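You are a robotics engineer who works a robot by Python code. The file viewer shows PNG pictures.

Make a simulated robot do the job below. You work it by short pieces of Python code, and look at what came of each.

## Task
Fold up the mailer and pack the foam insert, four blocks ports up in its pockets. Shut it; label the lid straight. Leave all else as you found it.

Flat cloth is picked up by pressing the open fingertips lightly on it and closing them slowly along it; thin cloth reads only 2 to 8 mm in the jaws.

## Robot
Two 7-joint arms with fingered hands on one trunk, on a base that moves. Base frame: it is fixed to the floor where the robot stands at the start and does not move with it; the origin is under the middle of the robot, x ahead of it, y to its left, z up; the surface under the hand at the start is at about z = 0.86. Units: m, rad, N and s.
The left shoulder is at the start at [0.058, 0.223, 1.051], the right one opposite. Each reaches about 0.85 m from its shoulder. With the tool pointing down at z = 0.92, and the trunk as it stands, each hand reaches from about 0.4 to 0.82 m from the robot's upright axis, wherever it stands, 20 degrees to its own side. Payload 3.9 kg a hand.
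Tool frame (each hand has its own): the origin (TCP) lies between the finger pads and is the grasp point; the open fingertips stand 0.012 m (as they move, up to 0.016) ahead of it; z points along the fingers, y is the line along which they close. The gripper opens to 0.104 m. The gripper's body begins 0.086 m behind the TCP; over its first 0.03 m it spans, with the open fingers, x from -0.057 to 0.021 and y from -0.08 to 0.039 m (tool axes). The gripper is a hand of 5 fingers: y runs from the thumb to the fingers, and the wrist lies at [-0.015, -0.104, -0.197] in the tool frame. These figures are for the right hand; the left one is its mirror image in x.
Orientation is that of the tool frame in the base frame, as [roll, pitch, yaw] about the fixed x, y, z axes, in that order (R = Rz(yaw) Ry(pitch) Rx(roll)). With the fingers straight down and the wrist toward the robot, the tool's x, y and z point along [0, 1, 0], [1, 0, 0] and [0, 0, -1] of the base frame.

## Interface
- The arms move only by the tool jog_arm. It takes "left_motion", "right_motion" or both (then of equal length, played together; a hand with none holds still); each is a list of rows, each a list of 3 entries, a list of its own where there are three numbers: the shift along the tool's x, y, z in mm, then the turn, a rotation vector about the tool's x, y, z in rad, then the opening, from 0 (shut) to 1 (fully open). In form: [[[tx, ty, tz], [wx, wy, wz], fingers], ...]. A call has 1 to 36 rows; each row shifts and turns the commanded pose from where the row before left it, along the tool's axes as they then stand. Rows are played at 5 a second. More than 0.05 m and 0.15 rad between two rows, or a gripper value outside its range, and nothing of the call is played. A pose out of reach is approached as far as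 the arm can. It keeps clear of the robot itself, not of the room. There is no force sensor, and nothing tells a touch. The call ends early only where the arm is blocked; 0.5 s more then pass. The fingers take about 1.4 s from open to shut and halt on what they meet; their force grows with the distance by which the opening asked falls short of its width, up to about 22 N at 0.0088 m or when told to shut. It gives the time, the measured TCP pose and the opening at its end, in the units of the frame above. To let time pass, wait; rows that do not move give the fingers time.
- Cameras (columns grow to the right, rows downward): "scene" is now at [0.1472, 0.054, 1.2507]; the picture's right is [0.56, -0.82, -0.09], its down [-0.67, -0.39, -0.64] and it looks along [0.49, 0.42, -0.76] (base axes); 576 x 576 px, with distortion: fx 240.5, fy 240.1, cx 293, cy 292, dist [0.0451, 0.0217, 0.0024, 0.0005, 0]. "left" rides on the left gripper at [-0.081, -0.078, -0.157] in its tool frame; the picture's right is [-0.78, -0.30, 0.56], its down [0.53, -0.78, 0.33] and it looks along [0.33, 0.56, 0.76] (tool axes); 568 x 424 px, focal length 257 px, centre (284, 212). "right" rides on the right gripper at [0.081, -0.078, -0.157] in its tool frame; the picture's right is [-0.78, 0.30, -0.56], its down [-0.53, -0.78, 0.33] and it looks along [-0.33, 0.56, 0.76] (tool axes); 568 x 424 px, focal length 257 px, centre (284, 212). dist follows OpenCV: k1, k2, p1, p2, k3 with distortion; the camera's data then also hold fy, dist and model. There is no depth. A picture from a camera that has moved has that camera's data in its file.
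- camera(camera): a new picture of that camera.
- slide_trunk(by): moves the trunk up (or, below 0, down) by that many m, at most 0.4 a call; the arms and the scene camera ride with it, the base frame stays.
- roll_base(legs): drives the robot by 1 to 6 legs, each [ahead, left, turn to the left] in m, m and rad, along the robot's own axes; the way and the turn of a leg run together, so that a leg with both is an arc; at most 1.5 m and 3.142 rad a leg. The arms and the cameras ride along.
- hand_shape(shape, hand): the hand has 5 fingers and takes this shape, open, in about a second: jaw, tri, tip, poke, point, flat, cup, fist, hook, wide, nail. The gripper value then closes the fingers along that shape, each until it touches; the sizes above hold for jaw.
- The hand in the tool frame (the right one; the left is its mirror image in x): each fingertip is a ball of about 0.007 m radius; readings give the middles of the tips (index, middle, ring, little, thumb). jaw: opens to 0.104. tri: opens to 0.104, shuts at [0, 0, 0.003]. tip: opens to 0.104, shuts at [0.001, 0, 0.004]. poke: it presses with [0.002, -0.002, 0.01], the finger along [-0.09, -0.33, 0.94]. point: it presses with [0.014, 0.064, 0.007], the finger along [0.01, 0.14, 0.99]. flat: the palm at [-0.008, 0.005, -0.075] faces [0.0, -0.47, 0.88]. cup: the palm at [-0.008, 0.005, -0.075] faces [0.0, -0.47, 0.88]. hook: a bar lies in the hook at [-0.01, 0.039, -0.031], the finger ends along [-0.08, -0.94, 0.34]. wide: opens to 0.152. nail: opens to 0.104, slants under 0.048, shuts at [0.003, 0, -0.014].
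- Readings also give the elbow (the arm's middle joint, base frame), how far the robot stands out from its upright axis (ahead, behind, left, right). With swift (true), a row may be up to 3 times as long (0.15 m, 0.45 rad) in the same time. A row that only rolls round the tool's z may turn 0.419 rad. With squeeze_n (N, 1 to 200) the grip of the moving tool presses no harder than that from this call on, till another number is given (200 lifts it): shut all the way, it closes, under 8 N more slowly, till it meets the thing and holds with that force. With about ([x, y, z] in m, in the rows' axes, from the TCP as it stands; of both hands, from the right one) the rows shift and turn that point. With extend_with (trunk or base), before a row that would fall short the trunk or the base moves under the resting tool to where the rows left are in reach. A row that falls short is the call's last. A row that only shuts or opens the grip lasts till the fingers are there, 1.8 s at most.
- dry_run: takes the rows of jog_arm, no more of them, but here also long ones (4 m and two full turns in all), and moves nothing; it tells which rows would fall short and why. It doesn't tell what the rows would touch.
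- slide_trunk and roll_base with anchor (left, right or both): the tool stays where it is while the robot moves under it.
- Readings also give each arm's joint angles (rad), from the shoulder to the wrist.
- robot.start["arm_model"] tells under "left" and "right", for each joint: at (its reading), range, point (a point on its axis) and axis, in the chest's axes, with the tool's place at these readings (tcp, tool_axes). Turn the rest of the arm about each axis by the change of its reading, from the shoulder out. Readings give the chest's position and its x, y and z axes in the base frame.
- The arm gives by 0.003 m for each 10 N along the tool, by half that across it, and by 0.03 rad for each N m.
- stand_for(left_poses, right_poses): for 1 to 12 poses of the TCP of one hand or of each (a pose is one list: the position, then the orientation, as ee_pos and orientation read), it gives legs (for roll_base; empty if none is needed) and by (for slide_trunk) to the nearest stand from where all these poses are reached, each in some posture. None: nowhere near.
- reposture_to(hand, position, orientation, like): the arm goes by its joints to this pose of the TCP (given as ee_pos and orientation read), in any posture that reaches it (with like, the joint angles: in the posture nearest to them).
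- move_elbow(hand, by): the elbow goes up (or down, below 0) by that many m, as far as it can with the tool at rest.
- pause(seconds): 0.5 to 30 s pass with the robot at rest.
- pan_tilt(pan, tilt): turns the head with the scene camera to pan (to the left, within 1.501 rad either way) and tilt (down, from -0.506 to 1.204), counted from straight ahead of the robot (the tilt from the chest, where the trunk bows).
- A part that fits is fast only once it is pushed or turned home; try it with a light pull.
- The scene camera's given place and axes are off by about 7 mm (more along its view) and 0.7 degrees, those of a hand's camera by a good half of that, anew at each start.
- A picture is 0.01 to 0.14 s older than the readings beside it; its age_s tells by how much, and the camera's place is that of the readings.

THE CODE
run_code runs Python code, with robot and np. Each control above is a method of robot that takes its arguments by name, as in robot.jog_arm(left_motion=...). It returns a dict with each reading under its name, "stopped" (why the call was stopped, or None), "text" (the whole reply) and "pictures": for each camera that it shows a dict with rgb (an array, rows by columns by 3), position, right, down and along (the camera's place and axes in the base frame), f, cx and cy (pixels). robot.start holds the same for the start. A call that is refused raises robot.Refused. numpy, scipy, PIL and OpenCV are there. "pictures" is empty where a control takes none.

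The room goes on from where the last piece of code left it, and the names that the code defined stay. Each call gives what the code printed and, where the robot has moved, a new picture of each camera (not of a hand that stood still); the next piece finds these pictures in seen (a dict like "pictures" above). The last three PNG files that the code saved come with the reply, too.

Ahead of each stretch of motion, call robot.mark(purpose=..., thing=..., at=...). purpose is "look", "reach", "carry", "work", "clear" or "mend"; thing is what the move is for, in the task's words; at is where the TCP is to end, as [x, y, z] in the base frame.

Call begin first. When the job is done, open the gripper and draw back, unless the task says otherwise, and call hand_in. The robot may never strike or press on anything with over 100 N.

Request:
begin()

```text
The code runs in /workdir/runs/start0.
time: 0.0
left_ee_pos: [0.3422, 0.4987, 1.0542]
left_orientation: [3.141, 0.002, 1.569]
left_opening: 0.1036
left_shape: jaw
left_fingertips: [[-0.0064, 0.058, 0.0025], [0.0108, 0.0592, 0.0039], [0.0279, 0.0602, -0.0008], [0.043, 0.0566, -0.0192], [0.0, -0.059, 0.0026]]
left_joint angles: [0.264, 1.36, 0.881, 1.918, 1.504, -1.932, 0.194]
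left_elbow: [0.0783, 0.5492, 1.0021]
right_ee_pos: [0.4364, 0.0067, 0.9882]
right_orientation: [-3.139, 0.001, 1.57]
right_opening: 0.1035
right_shape: jaw
right_fingertips: [[0.0059, 0.0583, 0.0026], [-0.0107, 0.0592, 0.0032], [-0.0279, 0.0598, 0.0], [-0.0439, 0.0571, -0.0191], [0.0001, -0.0586, 0.0026]]
right_joint angles: [1.873, 0.288, -1.241, 2.011, -1.963, 1.913, -1.569]
right_elbow: [0.3763, -0.2987, 1.0996]
trunk travel left (down, up): [-0.175, 0.216]
robot x, y, heading: [-0.004, 0.0004, 0.002]
stands out: [0.513, 0.424, 0.61, 0.36]
chest position: [0.0193, 0.0019, 1.0574]
chest axes: [[0.9859, -0.0004, -0.1675], [0.0, 1.0, -0.0021], [0.1675, 0.0021, 0.9859]]
head pan, tilt: [0.609, 0.735]
at 0 s; pictures: scene, right, left
```

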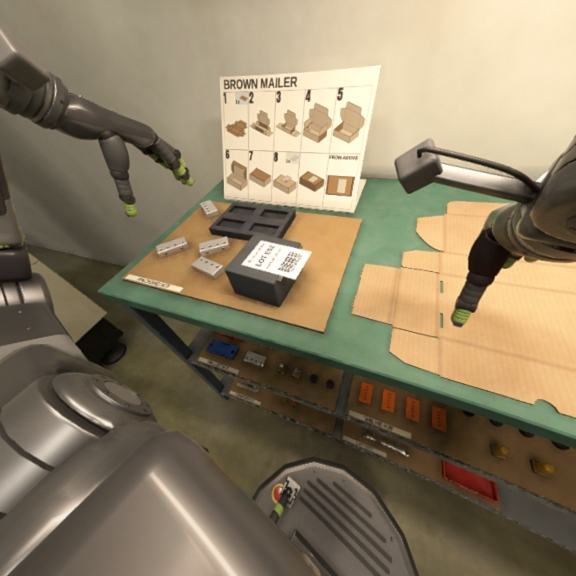

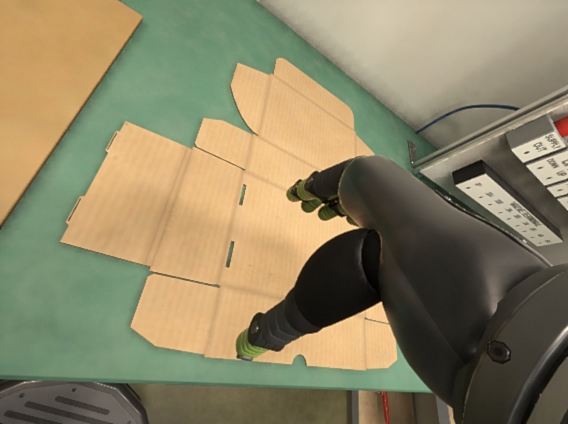

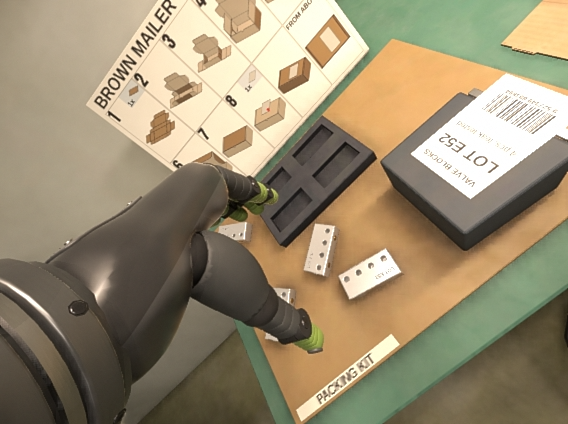

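```python
import numpy as np, cv2, json
from PIL import Image
s=robot.start
print(s.keys())
for k,v in s.items():
    if k not in('pictures','text'): print(k, v)
for k,p in s['pictures'].items():
    print(k,{a:(b if a!='rgb' else b.shape) for a,b in p.items()})
def save(img,name,scale=1,crop=None):
    if crop is not None:
        x0,y0,x1,y1=crop; img=img[y0:y1,x0:x1]
    if scale!=1: img=cv2.resize(img,None,fx=scale,fy=scale,interpolation=cv2.INTER_CUBIC)
    Image.fromarray(img).save(name)
save(s['pictures']['scene']['rgb'],'a.png',6,(210,55,390,225))
save(s['pictures']['left']['rgb'],'b.png',4,(80,0,380,200))
import os; print(os.getcwd(), os.listdir('.'))
```

```text
dict_keys(['stopped', 'text', 'time', 'left_ee_pos', 'left_orientation', 'left_opening', 'left_shape', 'left_fingertips', 'left_joint angles', 'left_elbow', 'right_ee_pos', 'right_orientation', 'right_opening', 'right_shape', 'right_fingertips', 'right_joint angles', 'right_elbow', 'trunk travel left (down, up)', 'robot x, y, heading', 'stands out', 'chest position', 'chest axes', 'head pan, tilt', 'pictures', 'arm_model'])
stopped None
time 0.0
left_ee_pos [0.3422, 0.4987, 1.0542]
left_orientation [3.141, 0.002, 1.569]
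left_opening 0.1036
left_shape jaw
left_fingertips [[-0.0064, 0.058, 0.0025], [0.0108, 0.0592, 0.0039], [0.0279, 0.0602, -0.0008], [0.043, 0.0566, -0.0192], [0.0, -0.059, 0.0026]]
left_joint angles [0.264, 1.36, 0.881, 1.918, 1.504, -1.932, 0.194]
left_elbow [0.0783, 0.5492, 1.0021]
right_ee_pos [0.4364, 0.0067, 0.9882]
right_orientation [-3.139, 0.001, 1.57]
right_opening 0.1035
right_shape jaw
right_fingertips [[0.0059, 0.0583, 0.0026], [-0.0107, 0.0592, 0.0032], [-0.0279, 0.0598, 0.0], [-0.0439, 0.0571, -0.0191], [0.0001, -0.0586, 0.0026]]
right_joint angles [1.873, 0.288, -1.241, 2.011, -1.963, 1.913, -1.569]
right_elbow [0.3763, -0.2987, 1.0996]
trunk travel left (down, up) [-0.175, 0.216]
robot x, y, heading [-0.004, 0.0004, 0.002]
stands out [0.513, 0.424, 0.61, 0.36]
chest position [0.0193, 0.0019, 1.0574]
chest axes [[0.9859, -0.0004, -0.1675], [0.0, 1.0, -0.0021], [0.1675, 0.0021, 0.9859]]
head pan, tilt [0.609, 0.735]
arm_model {'left': {'at': [0.26407, 1.36048, 0.88226, 1.91847, 1.50535, -1.93295, 0.19373], 'range': [[-1.15192, 2.96706], [-0.40143, 2.56563], [-2.56563, 2.56563], [0.03491, 2.51327], [-2.86234, 2.86234], [-2.00713, 2.00713], [-3.00197, 3.00197]], 'point': [[0.0388, 0.1513, 0.0008], [0.0388, 0.2208, 0.0009], [0.0441, 0.317, -0.0187], [0.0649, 0.5445, -0.0465], [0.1047, 0.5463, 0.0439], [0.1812, 0.5085, 0.231], [0.2212, 0.5086, 0.1933]], 'axis': [[0.0004, -1.0, -0.0021], [0.9651, -0.0002, 0.262], [-0.0544, -0.9784, 0.1995], [0.908, -0.1316, -0.3977], [-0.372, 0.1834, -0.9099], [-0.1328, -0.9807, -0.1434], [-0.7273, -0.0019, 0.6863]], 'slides': [False, False, False, False, False, False, False], 'tcp': [0.3173, 0.4941, 0.054], 'tool_axes': [[0.0007, 1.0, 0.0035], [0.9858, -0.0013, 0.1678], [0.1678, 0.0033, -0.9858]]}, 'right': {'at': [1.87221, 0.28763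, -1.24128, 2.01027, -1.96332, 1.91271, -1.56975], 'range': [[-1.15192, 2.96706], [-0.40143, 2.56563], [-2.56563, 2.56563], [0.03491, 2.51327], [-2.86234, 2.86234], [-2.00713, 2.00713], [-3.00197, 3.00197]], 'point': [[0.0389, -0.1558, 0.0002], [0.0389, -0.2253, 0.0], [0.1289, -0.2532, 0.028], [0.342, -0.3002, 0.1012], [0.3362, -0.2065, 0.1322], [0.2858, -0.013, 0.1799], [0.3258, -0.0128, 0.1422]], 'axis': [[0.0004, -1.0, -0.0021], [0.2979, 0.0021, -0.9546], [0.9155, -0.284, 0.285], [-0.3694, -0.3122, 0.8753], [-0.2451, 0.9413, 0.2323], [-0.6869, 0.0005, -0.7268], [0.7268, 0.0026, -0.6869]], 'slides': [False, False, False, False, False, False, False], 'tcp': [0.4218, 0.0026, 0.003], 'tool_axes': [[-0.0007, 1.0, 0.003], [0.9859, 0.0002, 0.167], [0.167, 0.0031, -0.9859]]}}
scene {'position': array([0.1472, 0.054 , 1.2507]), 'right': array([ 0.5647, -0.8199, -0.0942]), 'down': array([-0.6658, -0.3852, -0.639 ]), 'along': array([ 0.4876,  0.4236, -0.7634]), 'f': 240.5, 'cx': 293.0, 'cy': 292.0, 'fy': 240.1, 'dist': array([0.0451, 0.0217, 0.0024, 0.0005, 0.    ]), 'model': 'radial', 'age_s': 0.02, 'rgb': (576, 576, 3)}
right {'position': array([0.3594, 0.0894, 1.1454]), 'right': array([ 0.296 , -0.7753,  0.558 ]), 'down': array([-0.7774, -0.535 , -0.3309]), 'along': array([ 0.555 , -0.3358, -0.7611]), 'f': 257.0, 'cx': 284.0, 'cy': 212.0, 'age_s': 0.045, 'rgb': (424, 568, 3)}
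left {'position': array([0.2645, 0.4164, 1.2086]), 'right': array([-0.2961, -0.7769, -0.5555]), 'down': array([-0.7771,  0.5342, -0.3328]), 'along': array([ 0.5553,  0.3332, -0.7619]), 'f': 257.0, 'cx': 284.0, 'cy': 212.0, 'age_s': 0.022, 'rgb': (424, 568, 3)}
/workdir/runs/start0 ['now.json', '.link', '.new', 'a.png', '.mark', '.shown', 'printed.txt', 'pics', 'b.png']
at 0 s; pictures: a.png, b.png
```

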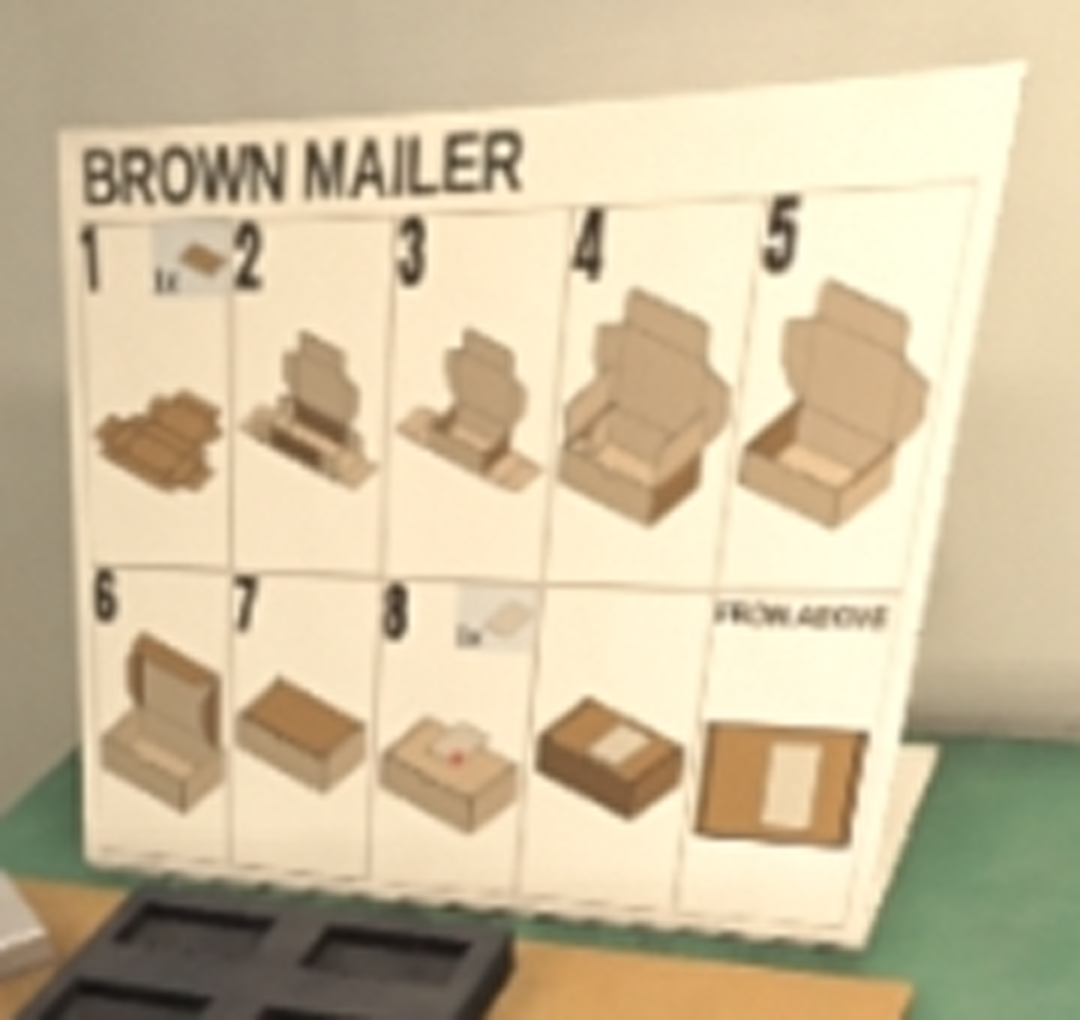

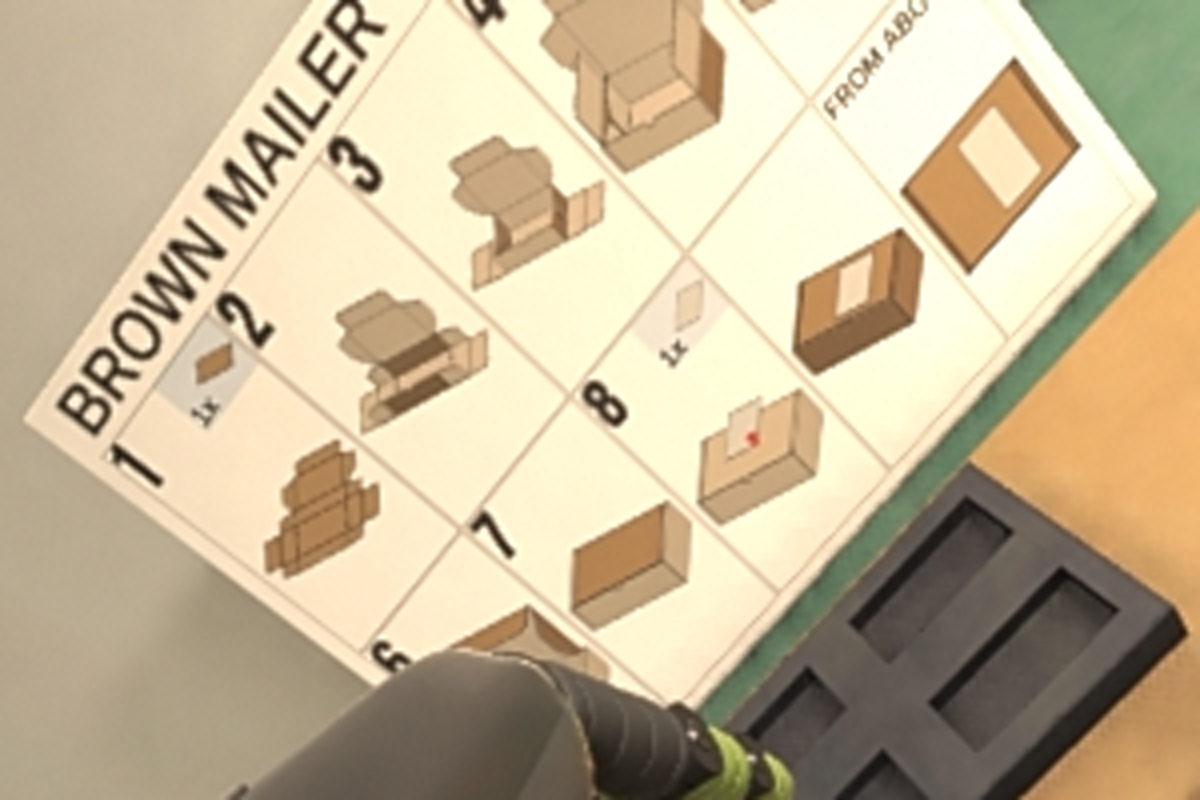

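```python
from scipy.spatial.transform import Rotation as Rot
def Kd(p):
    K=np.array([[p['f'],0,p['cx']],[0,p.get('fy',p['f']),p['cy']],[0,0,1.]])
    d=np.array(p.get('dist',np.zeros(5)),float)
    return K,d
def camR(p):
    R=np.array([p['right'],p['down'],p['along']],float)
    u,_,vt=np.linalg.svd(R); return u@vt
def proj(p,P):
    P=np.asarray(P,float).reshape(-1,3); K,d=Kd(p)
    Q=(P-p['position'])@camR(p).T
    x=Q[:,0]/Q[:,2]; y=Q[:,1]/Q[:,2]; r2=x*x+y*y
    k=1+d[0]*r2+d[1]*r2**2+d[4]*r2**3
    xd=x*k+2*d[2]*x*y+d[3]*(r2+2*x*x); yd=y*k+d[2]*(r2+2*y*y)+2*d[3]*x*y
    uv=np.c_[K[0,0]*xd+K[0,2],K[1,1]*yd+K[1,2]]
    uv[Q[:,2]<=0.005]=-1e4
    return uv
def ray(p,uv):
    uv=np.asarray(uv,float).reshape(-1,1,2); K,d=Kd(p)
    n=cv2.undistortPointsIter(uv,K,d,None,None,(3,50,1e-9)).reshape(-1,2) if hasattr(cv2,'undistortPointsIter') else cv2.undistortPoints(uv,K,d).reshape(-1,2)
    D=np.c_[n,np.ones(len(n))]@camR(p)
    return D/np.linalg.norm(D,axis=1,keepdims=True)
def onz(p,uv,z):
    D=ray(p,uv); t=(z-p['position'][2])/D[:,2]
    return p['position']+D*t[:,None]
def ortho(p,z,xr,yr,res=0.0005,grid=0.05):
    xs=np.arange(xr[1],xr[0],-res); ys=np.arange(yr[1],yr[0],-res)
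    X,Y=np.meshgrid(xs,ys,indexing='ij')
    uv=proj(p,np.c_[X.ravel(),Y.ravel(),np.full(X.size,z)]).reshape(X.shape+(2,)).astype(np.float32)
    im=cv2.remap(p['rgb'],uv[...,0],uv[...,1],cv2.INTER_CUBIC)
    if grid:
        for x in np.arange(np.ceil(xr[0]/grid)*grid,xr[1],grid):
            r=int(round((xr[1]-x)/res)); cv2.line(im,(0,r),(12,r),(255,0,0),1); cv2.putText(im,'%.2f'%x,(14,r+4),0,0.4,(255,0,0),1)
            for y in np.arange(np.ceil(yr[0]/grid)*grid,yr[1],grid):
                c=int(round((yr[1]-y)/res)); cv2.drawMarker(im,(c,r),(0,0,255),cv2.MARKER_CROSS,7,1)
        for y in np.arange(np.ceil(yr[0]/grid)*grid,yr[1],grid):
            c=int(round((yr[1]-y)/res)); cv2.putText(im,'%.2f'%y,(c-15,12),0,0.4,(255,0,0),1)
    return im
P0=s['pictures']
robot.mark(purpose='look',thing='mailer blank',at=[0.4364,0.0067,0.9882])
r=robot.pan_tilt(pan=0.0,tilt=0.8)
print(r['text'])
S1=r['pictures'].get('scene') or robot.camera(camera='scene')['pictures']['scene']
save(S1['rgb'],'a.png',2)
save(ortho(P0['right'],0.86,(0.3,0.9),(-0.35,0.35),0.0006),'b.png')
save(ortho(P0['scene'],0.86,(0.25,0.9),(-0.2,0.8),0.0008),'c.png')
```

```text
time: 1.4
left_ee_pos: [0.3424, 0.4985, 1.0543]
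left_orientation: [-3.141, 0.002, 1.569]
left_opening: 0.1036
left_shape: jaw
left_fingertips: [[-0.0064, 0.058, 0.0025], [0.0108, 0.0592, 0.0039], [0.0279, 0.0602, -0.0008], [0.043, 0.0566, -0.0192], [0.0, -0.059, 0.0026]]
left_joint angles: [0.264, 1.361, 0.881, 1.918, 1.506, -1.932, 0.195]
left_elbow: [0.0783, 0.5492, 1.0021]
right_ee_pos: [0.4366, 0.0072, 0.9882]
right_orientation: [-3.139, 0.001, 1.57]
right_opening: 0.1035
right_shape: jaw
right_fingertips: [[0.0059, 0.0583, 0.0026], [-0.0107, 0.0592, 0.0032], [-0.0279, 0.0598, 0.0], [-0.0439, 0.0571, -0.0191], [0.0001, -0.0586, 0.0026]]
right_joint angles: [1.873, 0.286, -1.243, 2.007, -1.963, 1.913, -1.571]
right_elbow: [0.3759, -0.2988, 1.0999]
trunk travel left (down, up): [-0.175, 0.216]
robot x, y, heading: [-0.004, 0.0004, 0.002]
stands out: [0.513, 0.424, 0.61, 0.36]
chest position: [0.0193, 0.0019, 1.0574]
chest axes: [[0.9859, -0.0004, -0.1675], [0.0, 1.0, -0.0021], [0.1675, 0.0021, 0.9859]]
head pan, tilt: [0.0, 0.799]
at 1 s; pictures: scene, a.png, b.png, c.png
```

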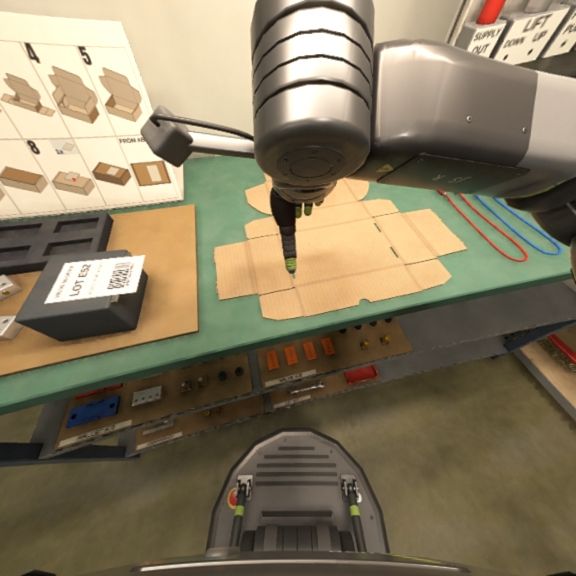

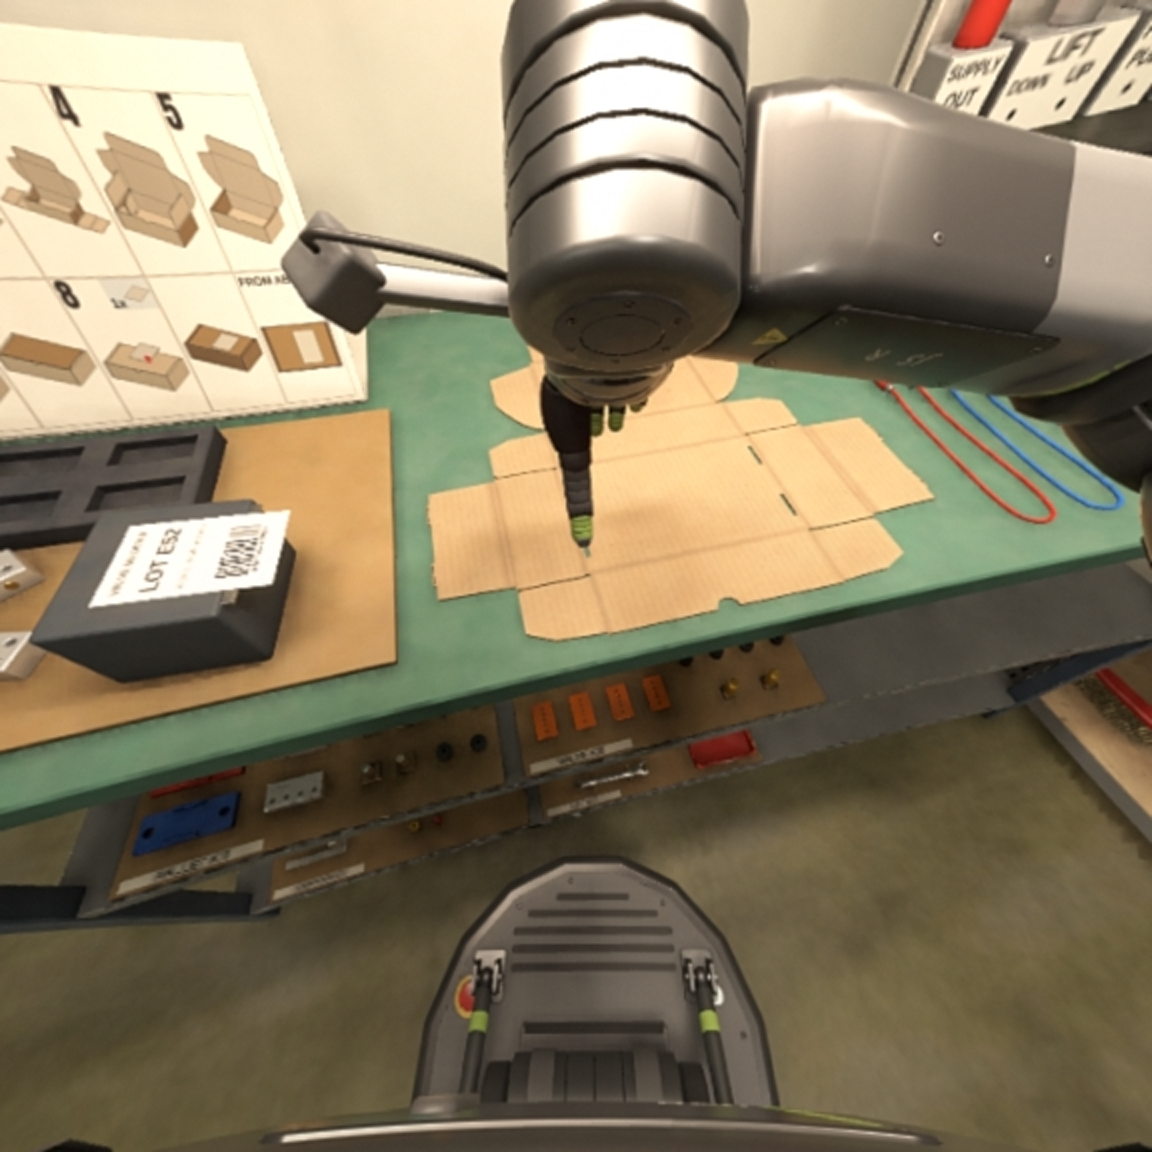

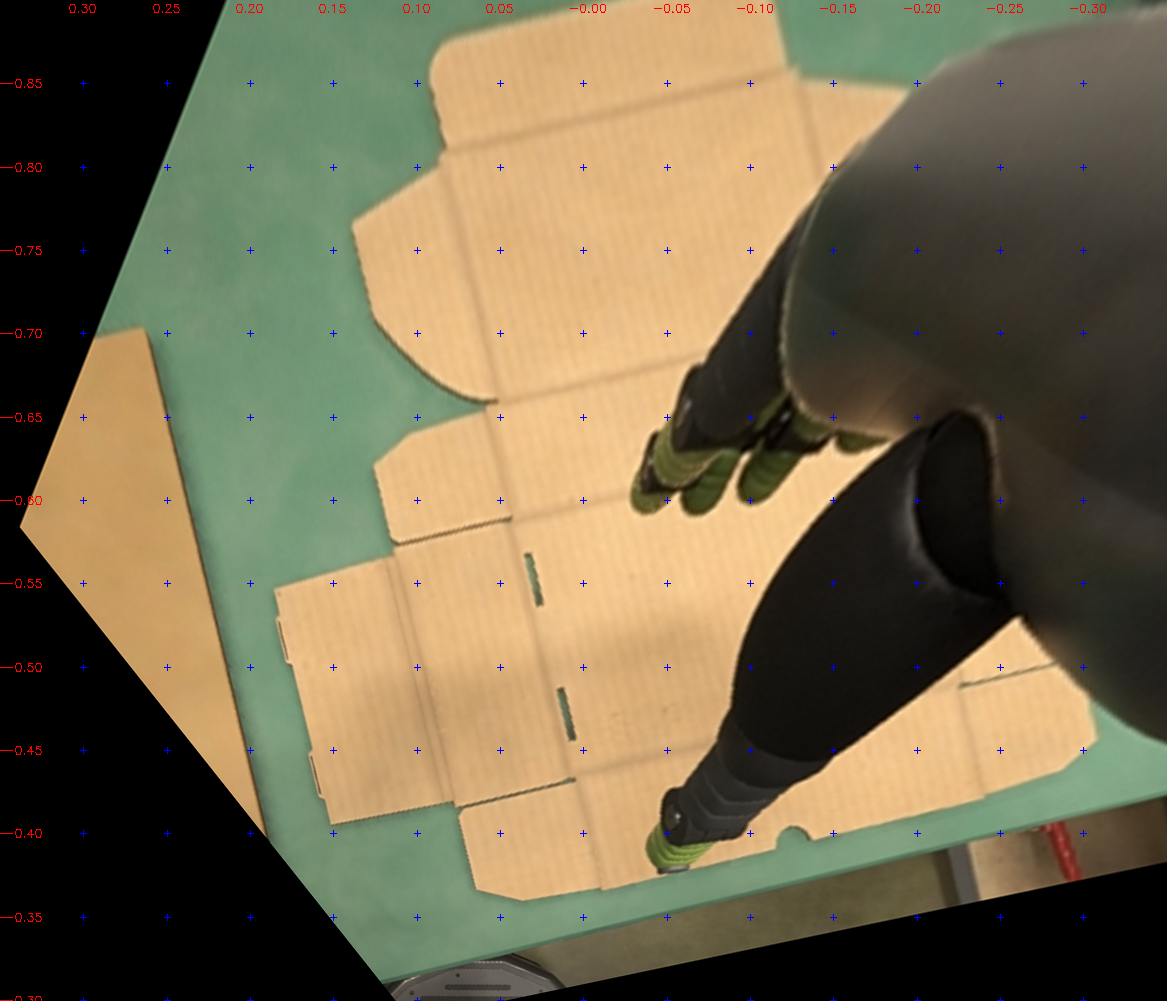

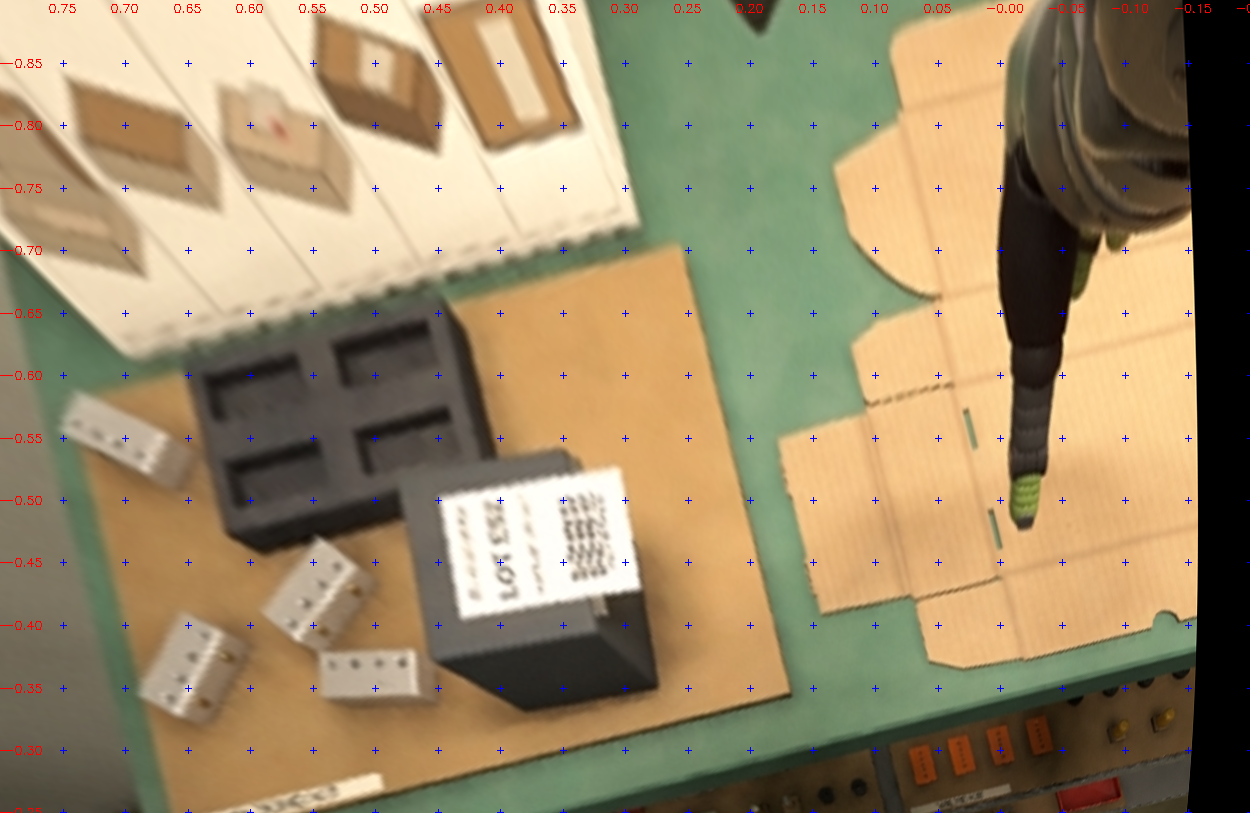

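```python
save(P0['left']['rgb'],'a.png',5,(205,105,425,355))
save(P0['scene']['rgb'],'b.png',7,(145,190,320,310))
save(ortho(S1,0.86,(0.3,0.95),(-0.5,0.3),0.0006),'c.png')
print({a:b for a,b in S1.items() if a!='rgb'})
```

```text
{'position': array([0.159 , 0.0025, 1.2431]), 'right': array([-8.0e-04, -1.0e+00,  2.2e-03]), 'down': array([-8.234e-01, -6.000e-04, -5.675e-01]), 'along': array([ 0.5675, -0.0023, -0.8234]), 'f': 240.5, 'cx': 293.0, 'cy': 292.0, 'fy': 240.1, 'dist': array([0.0451, 0.0217, 0.0024, 0.0005, 0.    ]), 'model': 'radial', 'age_s': 0.03}
at 1 s; pictures: a.png, b.png, c.png
```

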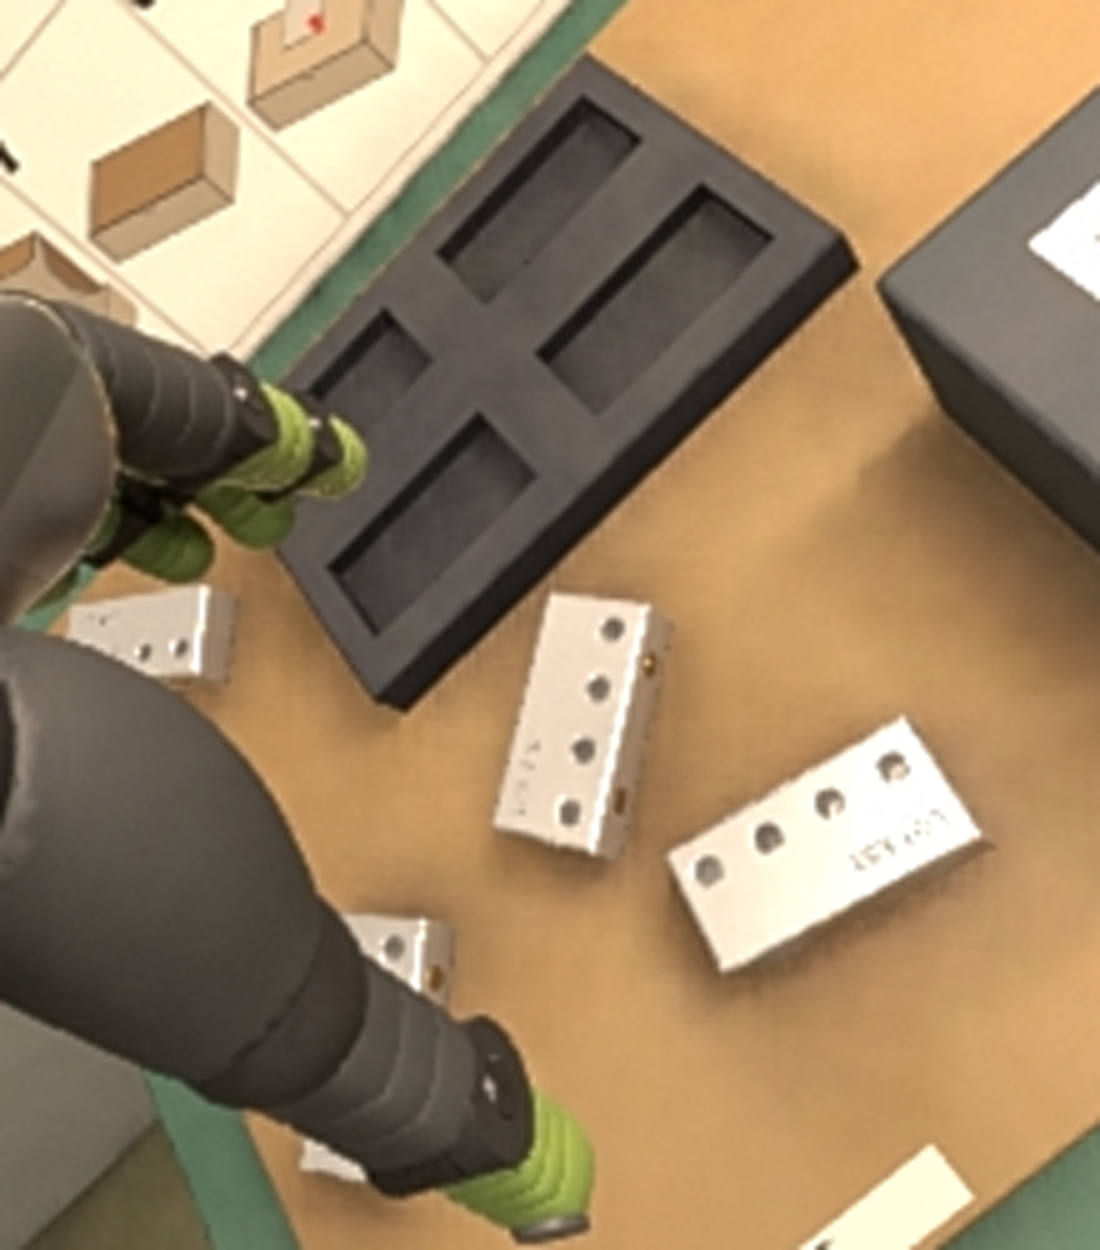

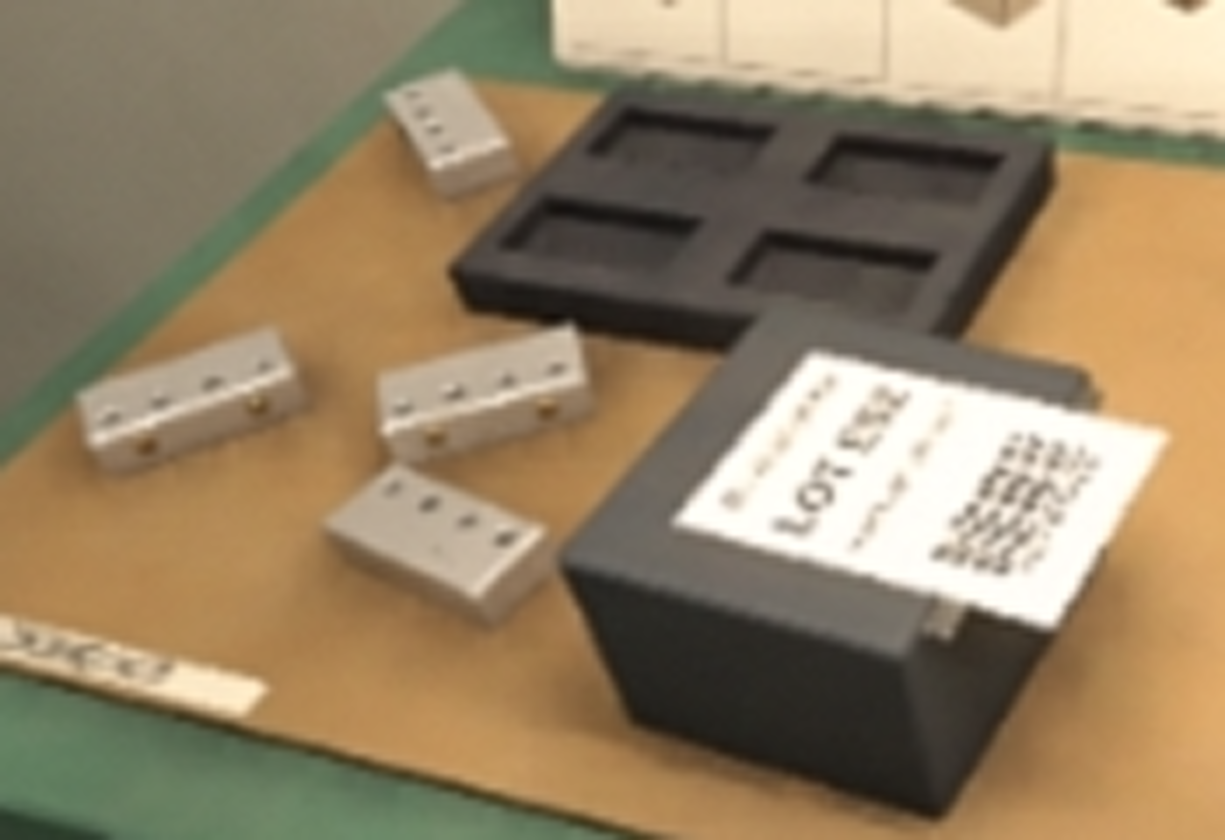

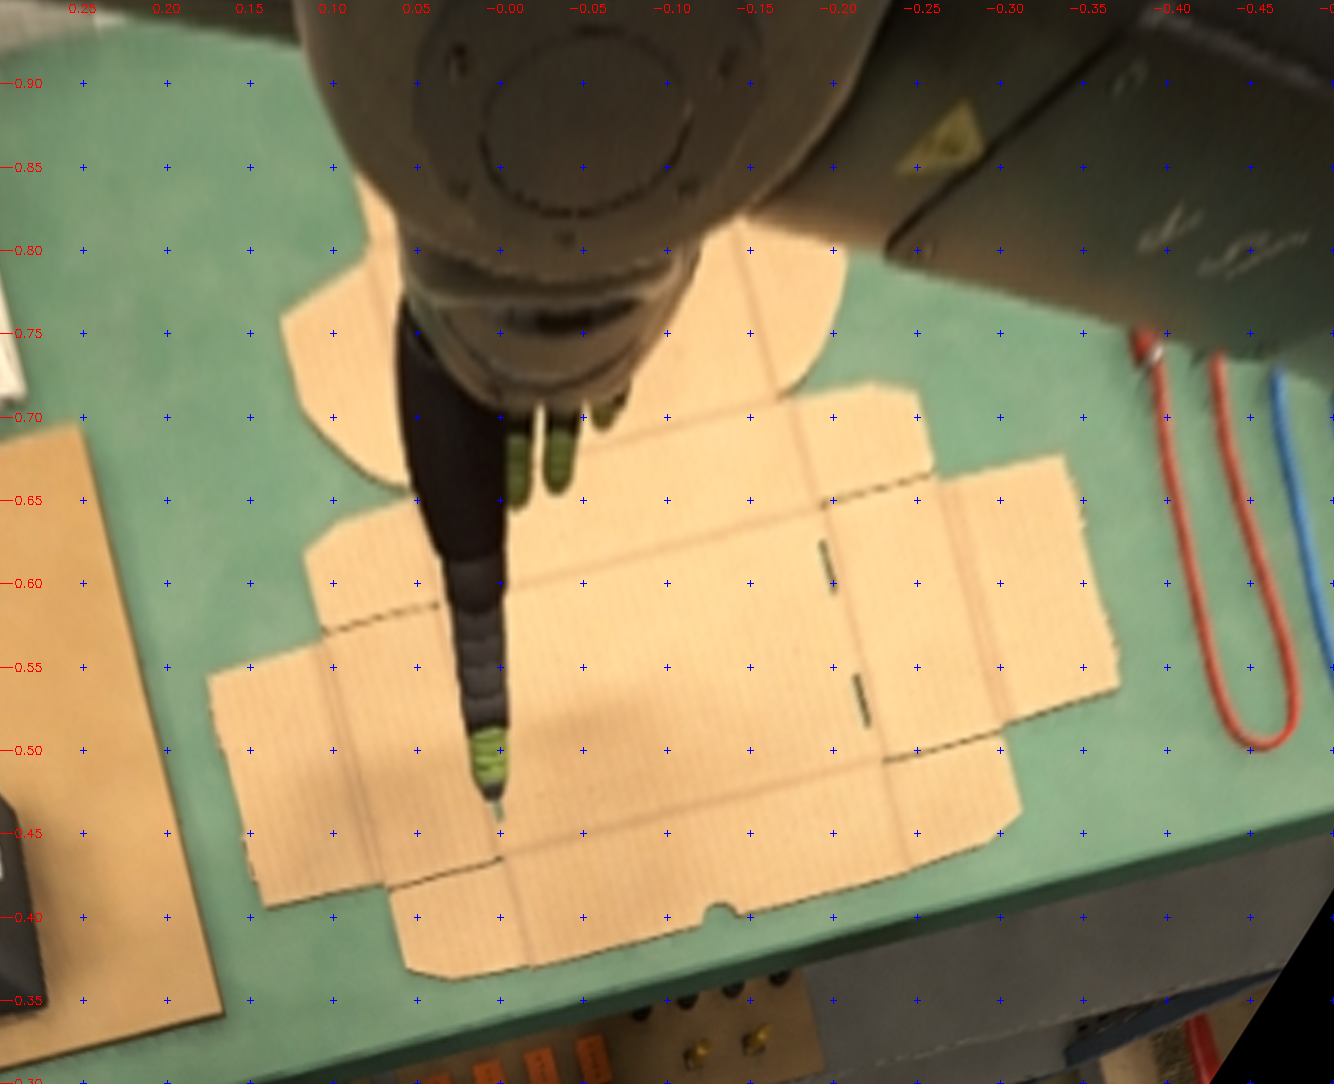

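```python
save(P0['right']['rgb'],'a.png',5,(50,105,260,370))
save(P0['right']['rgb'],'b.png',6,(190,45,370,200))
save(S1['rgb'],'c.png',5,(205,165,480,330))
```

```text
at 1 s; pictures: a.png, b.png, c.png
```

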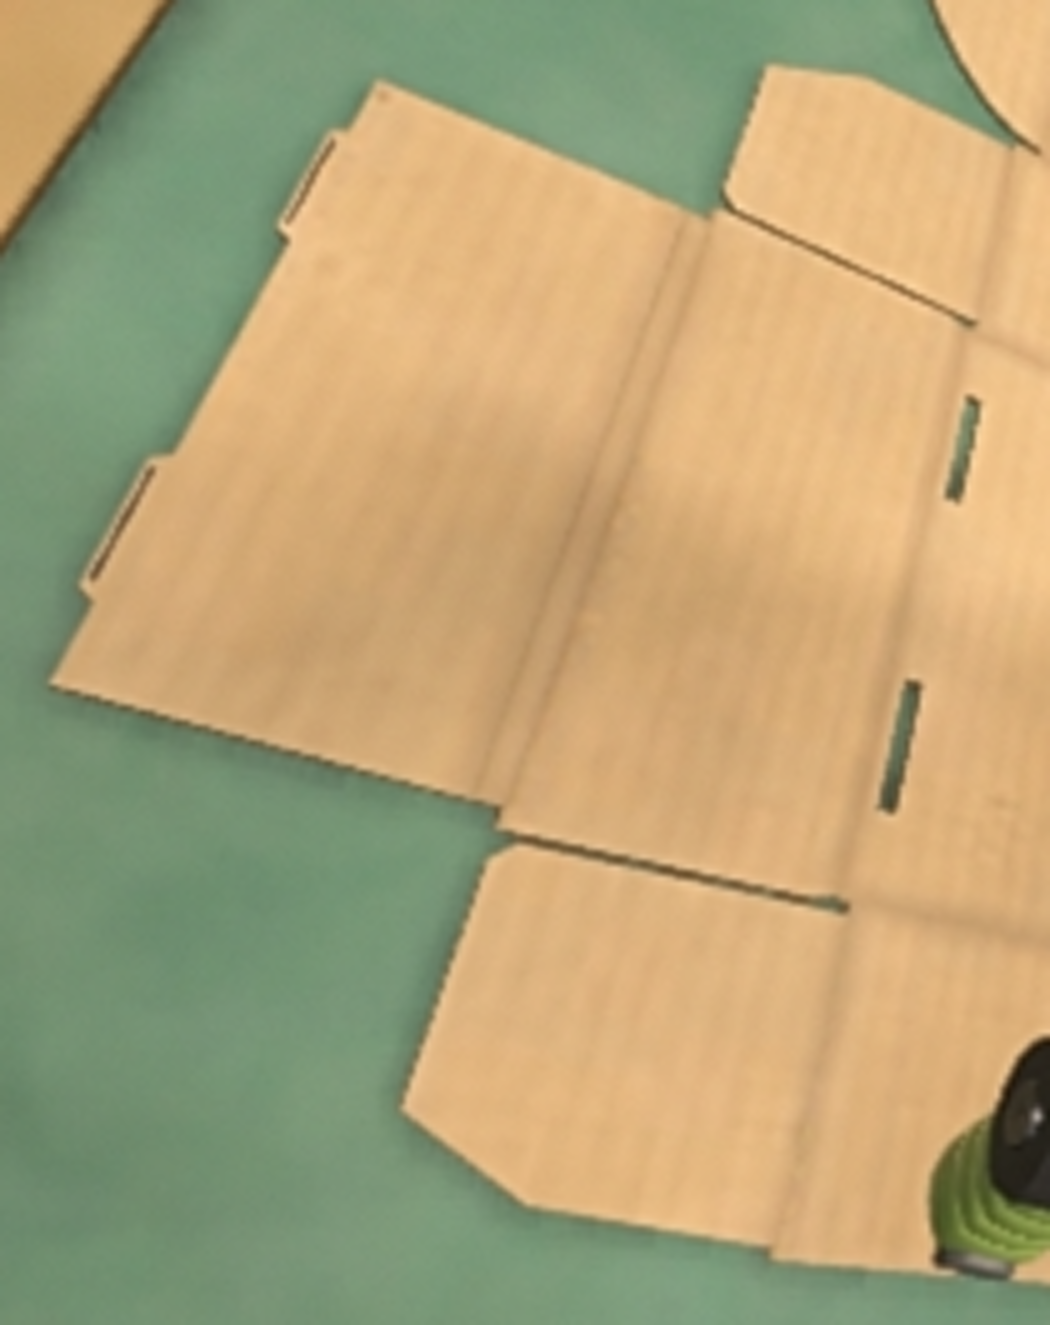

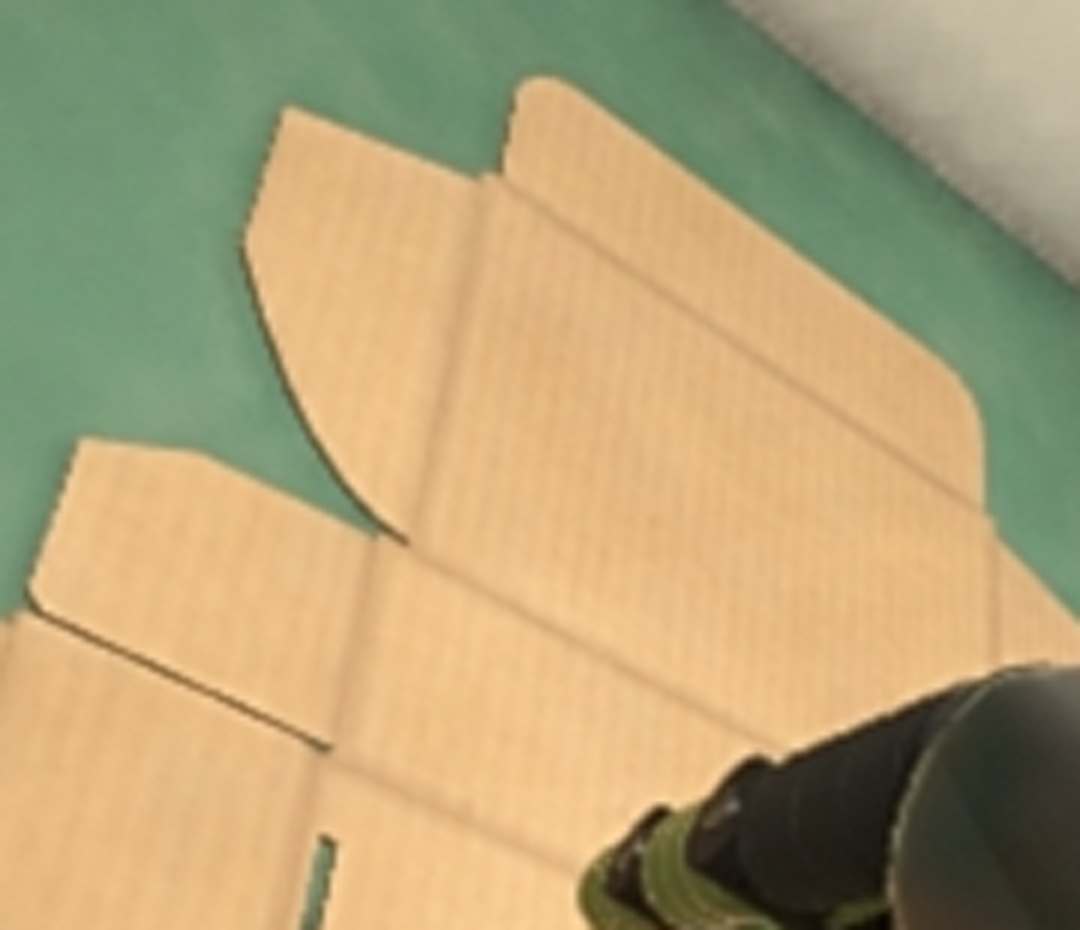

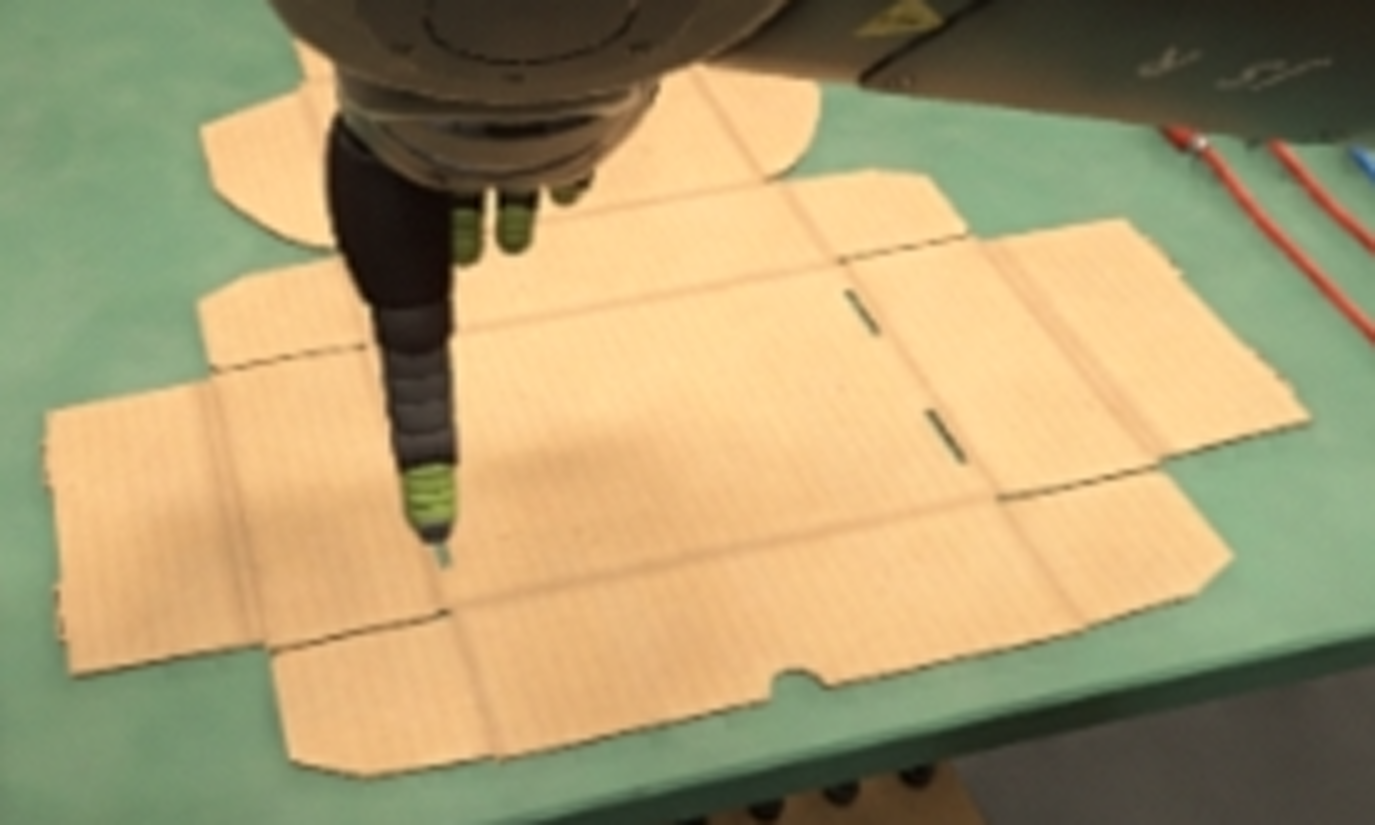

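```python
def uc(pt,off,sc): return (np.array(pt,float)+0.5)/sc-0.5+np.array(off)
def tri(obs):
    A=np.zeros((3,3)); b=np.zeros(3)
    for p,uv in obs:
        d=ray(p,uv)[0]; M=np.eye(3)-np.outer(d,d); A+=M; b+=M@p['position']
    X=np.linalg.solve(A,b)
    return X,[np.round(proj(p,X)[0]-uv,1) for p,uv in obs]
np.set_printoptions(precision=4,suppress=True,linewidth=160)
ra={'ib':(380,80),'if':(48,685),'of':(497,828),'sf':(848,907),'sb':(975,324),'ef':(402,1108),'ec':(528,1206),'eb':(768,66),'fw':(772,1260)}
sa={'ib':(47,411),'if':(70,676),'of':(268,651),'sf':(450,611),'sb':(366,346),'ef':(290,759),'ec':(365,777),'eb':(197,302),'fw':(497,762),'d1':(201,128),'d2':(213,190)}
RO={k:uc(v,(50,105),5) for k,v in ra.items()}
RO['d1']=uc((288,106),(190,45),6); RO['d2']=uc((243,242),(190,45),6)
SO={k:uc(v,(205,165),5) for k,v in sa.items()}
for k in RO:
    print(k,*tri([(P0['right'],RO[k]),(S1,SO[k])]))
save(P0['scene']['rgb'],'a.png',5,(340,190,576,425))
```

```text
ib [0.5562 0.1856 0.8475] [array([4. , 1.8]), array([-1.9,  0.3])]
if [0.4071 0.1479 0.8557] [array([6.7, 1.4]), array([-2.6,  0.4])]
of [0.419  0.0729 0.8534] [array([4.5, 0.1]), array([-1.9,  0.8])]
sf [0.4358 0.0009 0.8561] [array([ 3. , -0.4]), array([-1.4,  1. ])]
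sb [0.6055 0.0391 0.8421] [array([ 1. , -0.2]), array([-0.4,  0.5])]
ef [0.3685 0.0604 0.8583] [array([ 5.3, -0.3]), array([-2.2,  0.9])]
ec [0.3614 0.0324 0.8577] [array([ 4.4, -0.5]), array([-1.8,  1. ])]
eb [0.6469 0.1275 0.8336] [array([1.5, 0. ]), array([-0.7,  0.5])]
fw [ 0.3676 -0.0156  0.8571] [array([ 3.6, -0.7]), array([-1.6,  1.1])]
d1 [0.8344 0.1475 0.8117] [array([-0.3,  0.2]), array([ 0.1, -0.2])]
d2 [0.7534 0.1302 0.8248] [array([ 0.2, -0. ]), array([-0.1,  0.1])]
at 1 s; pictures: a.png
```

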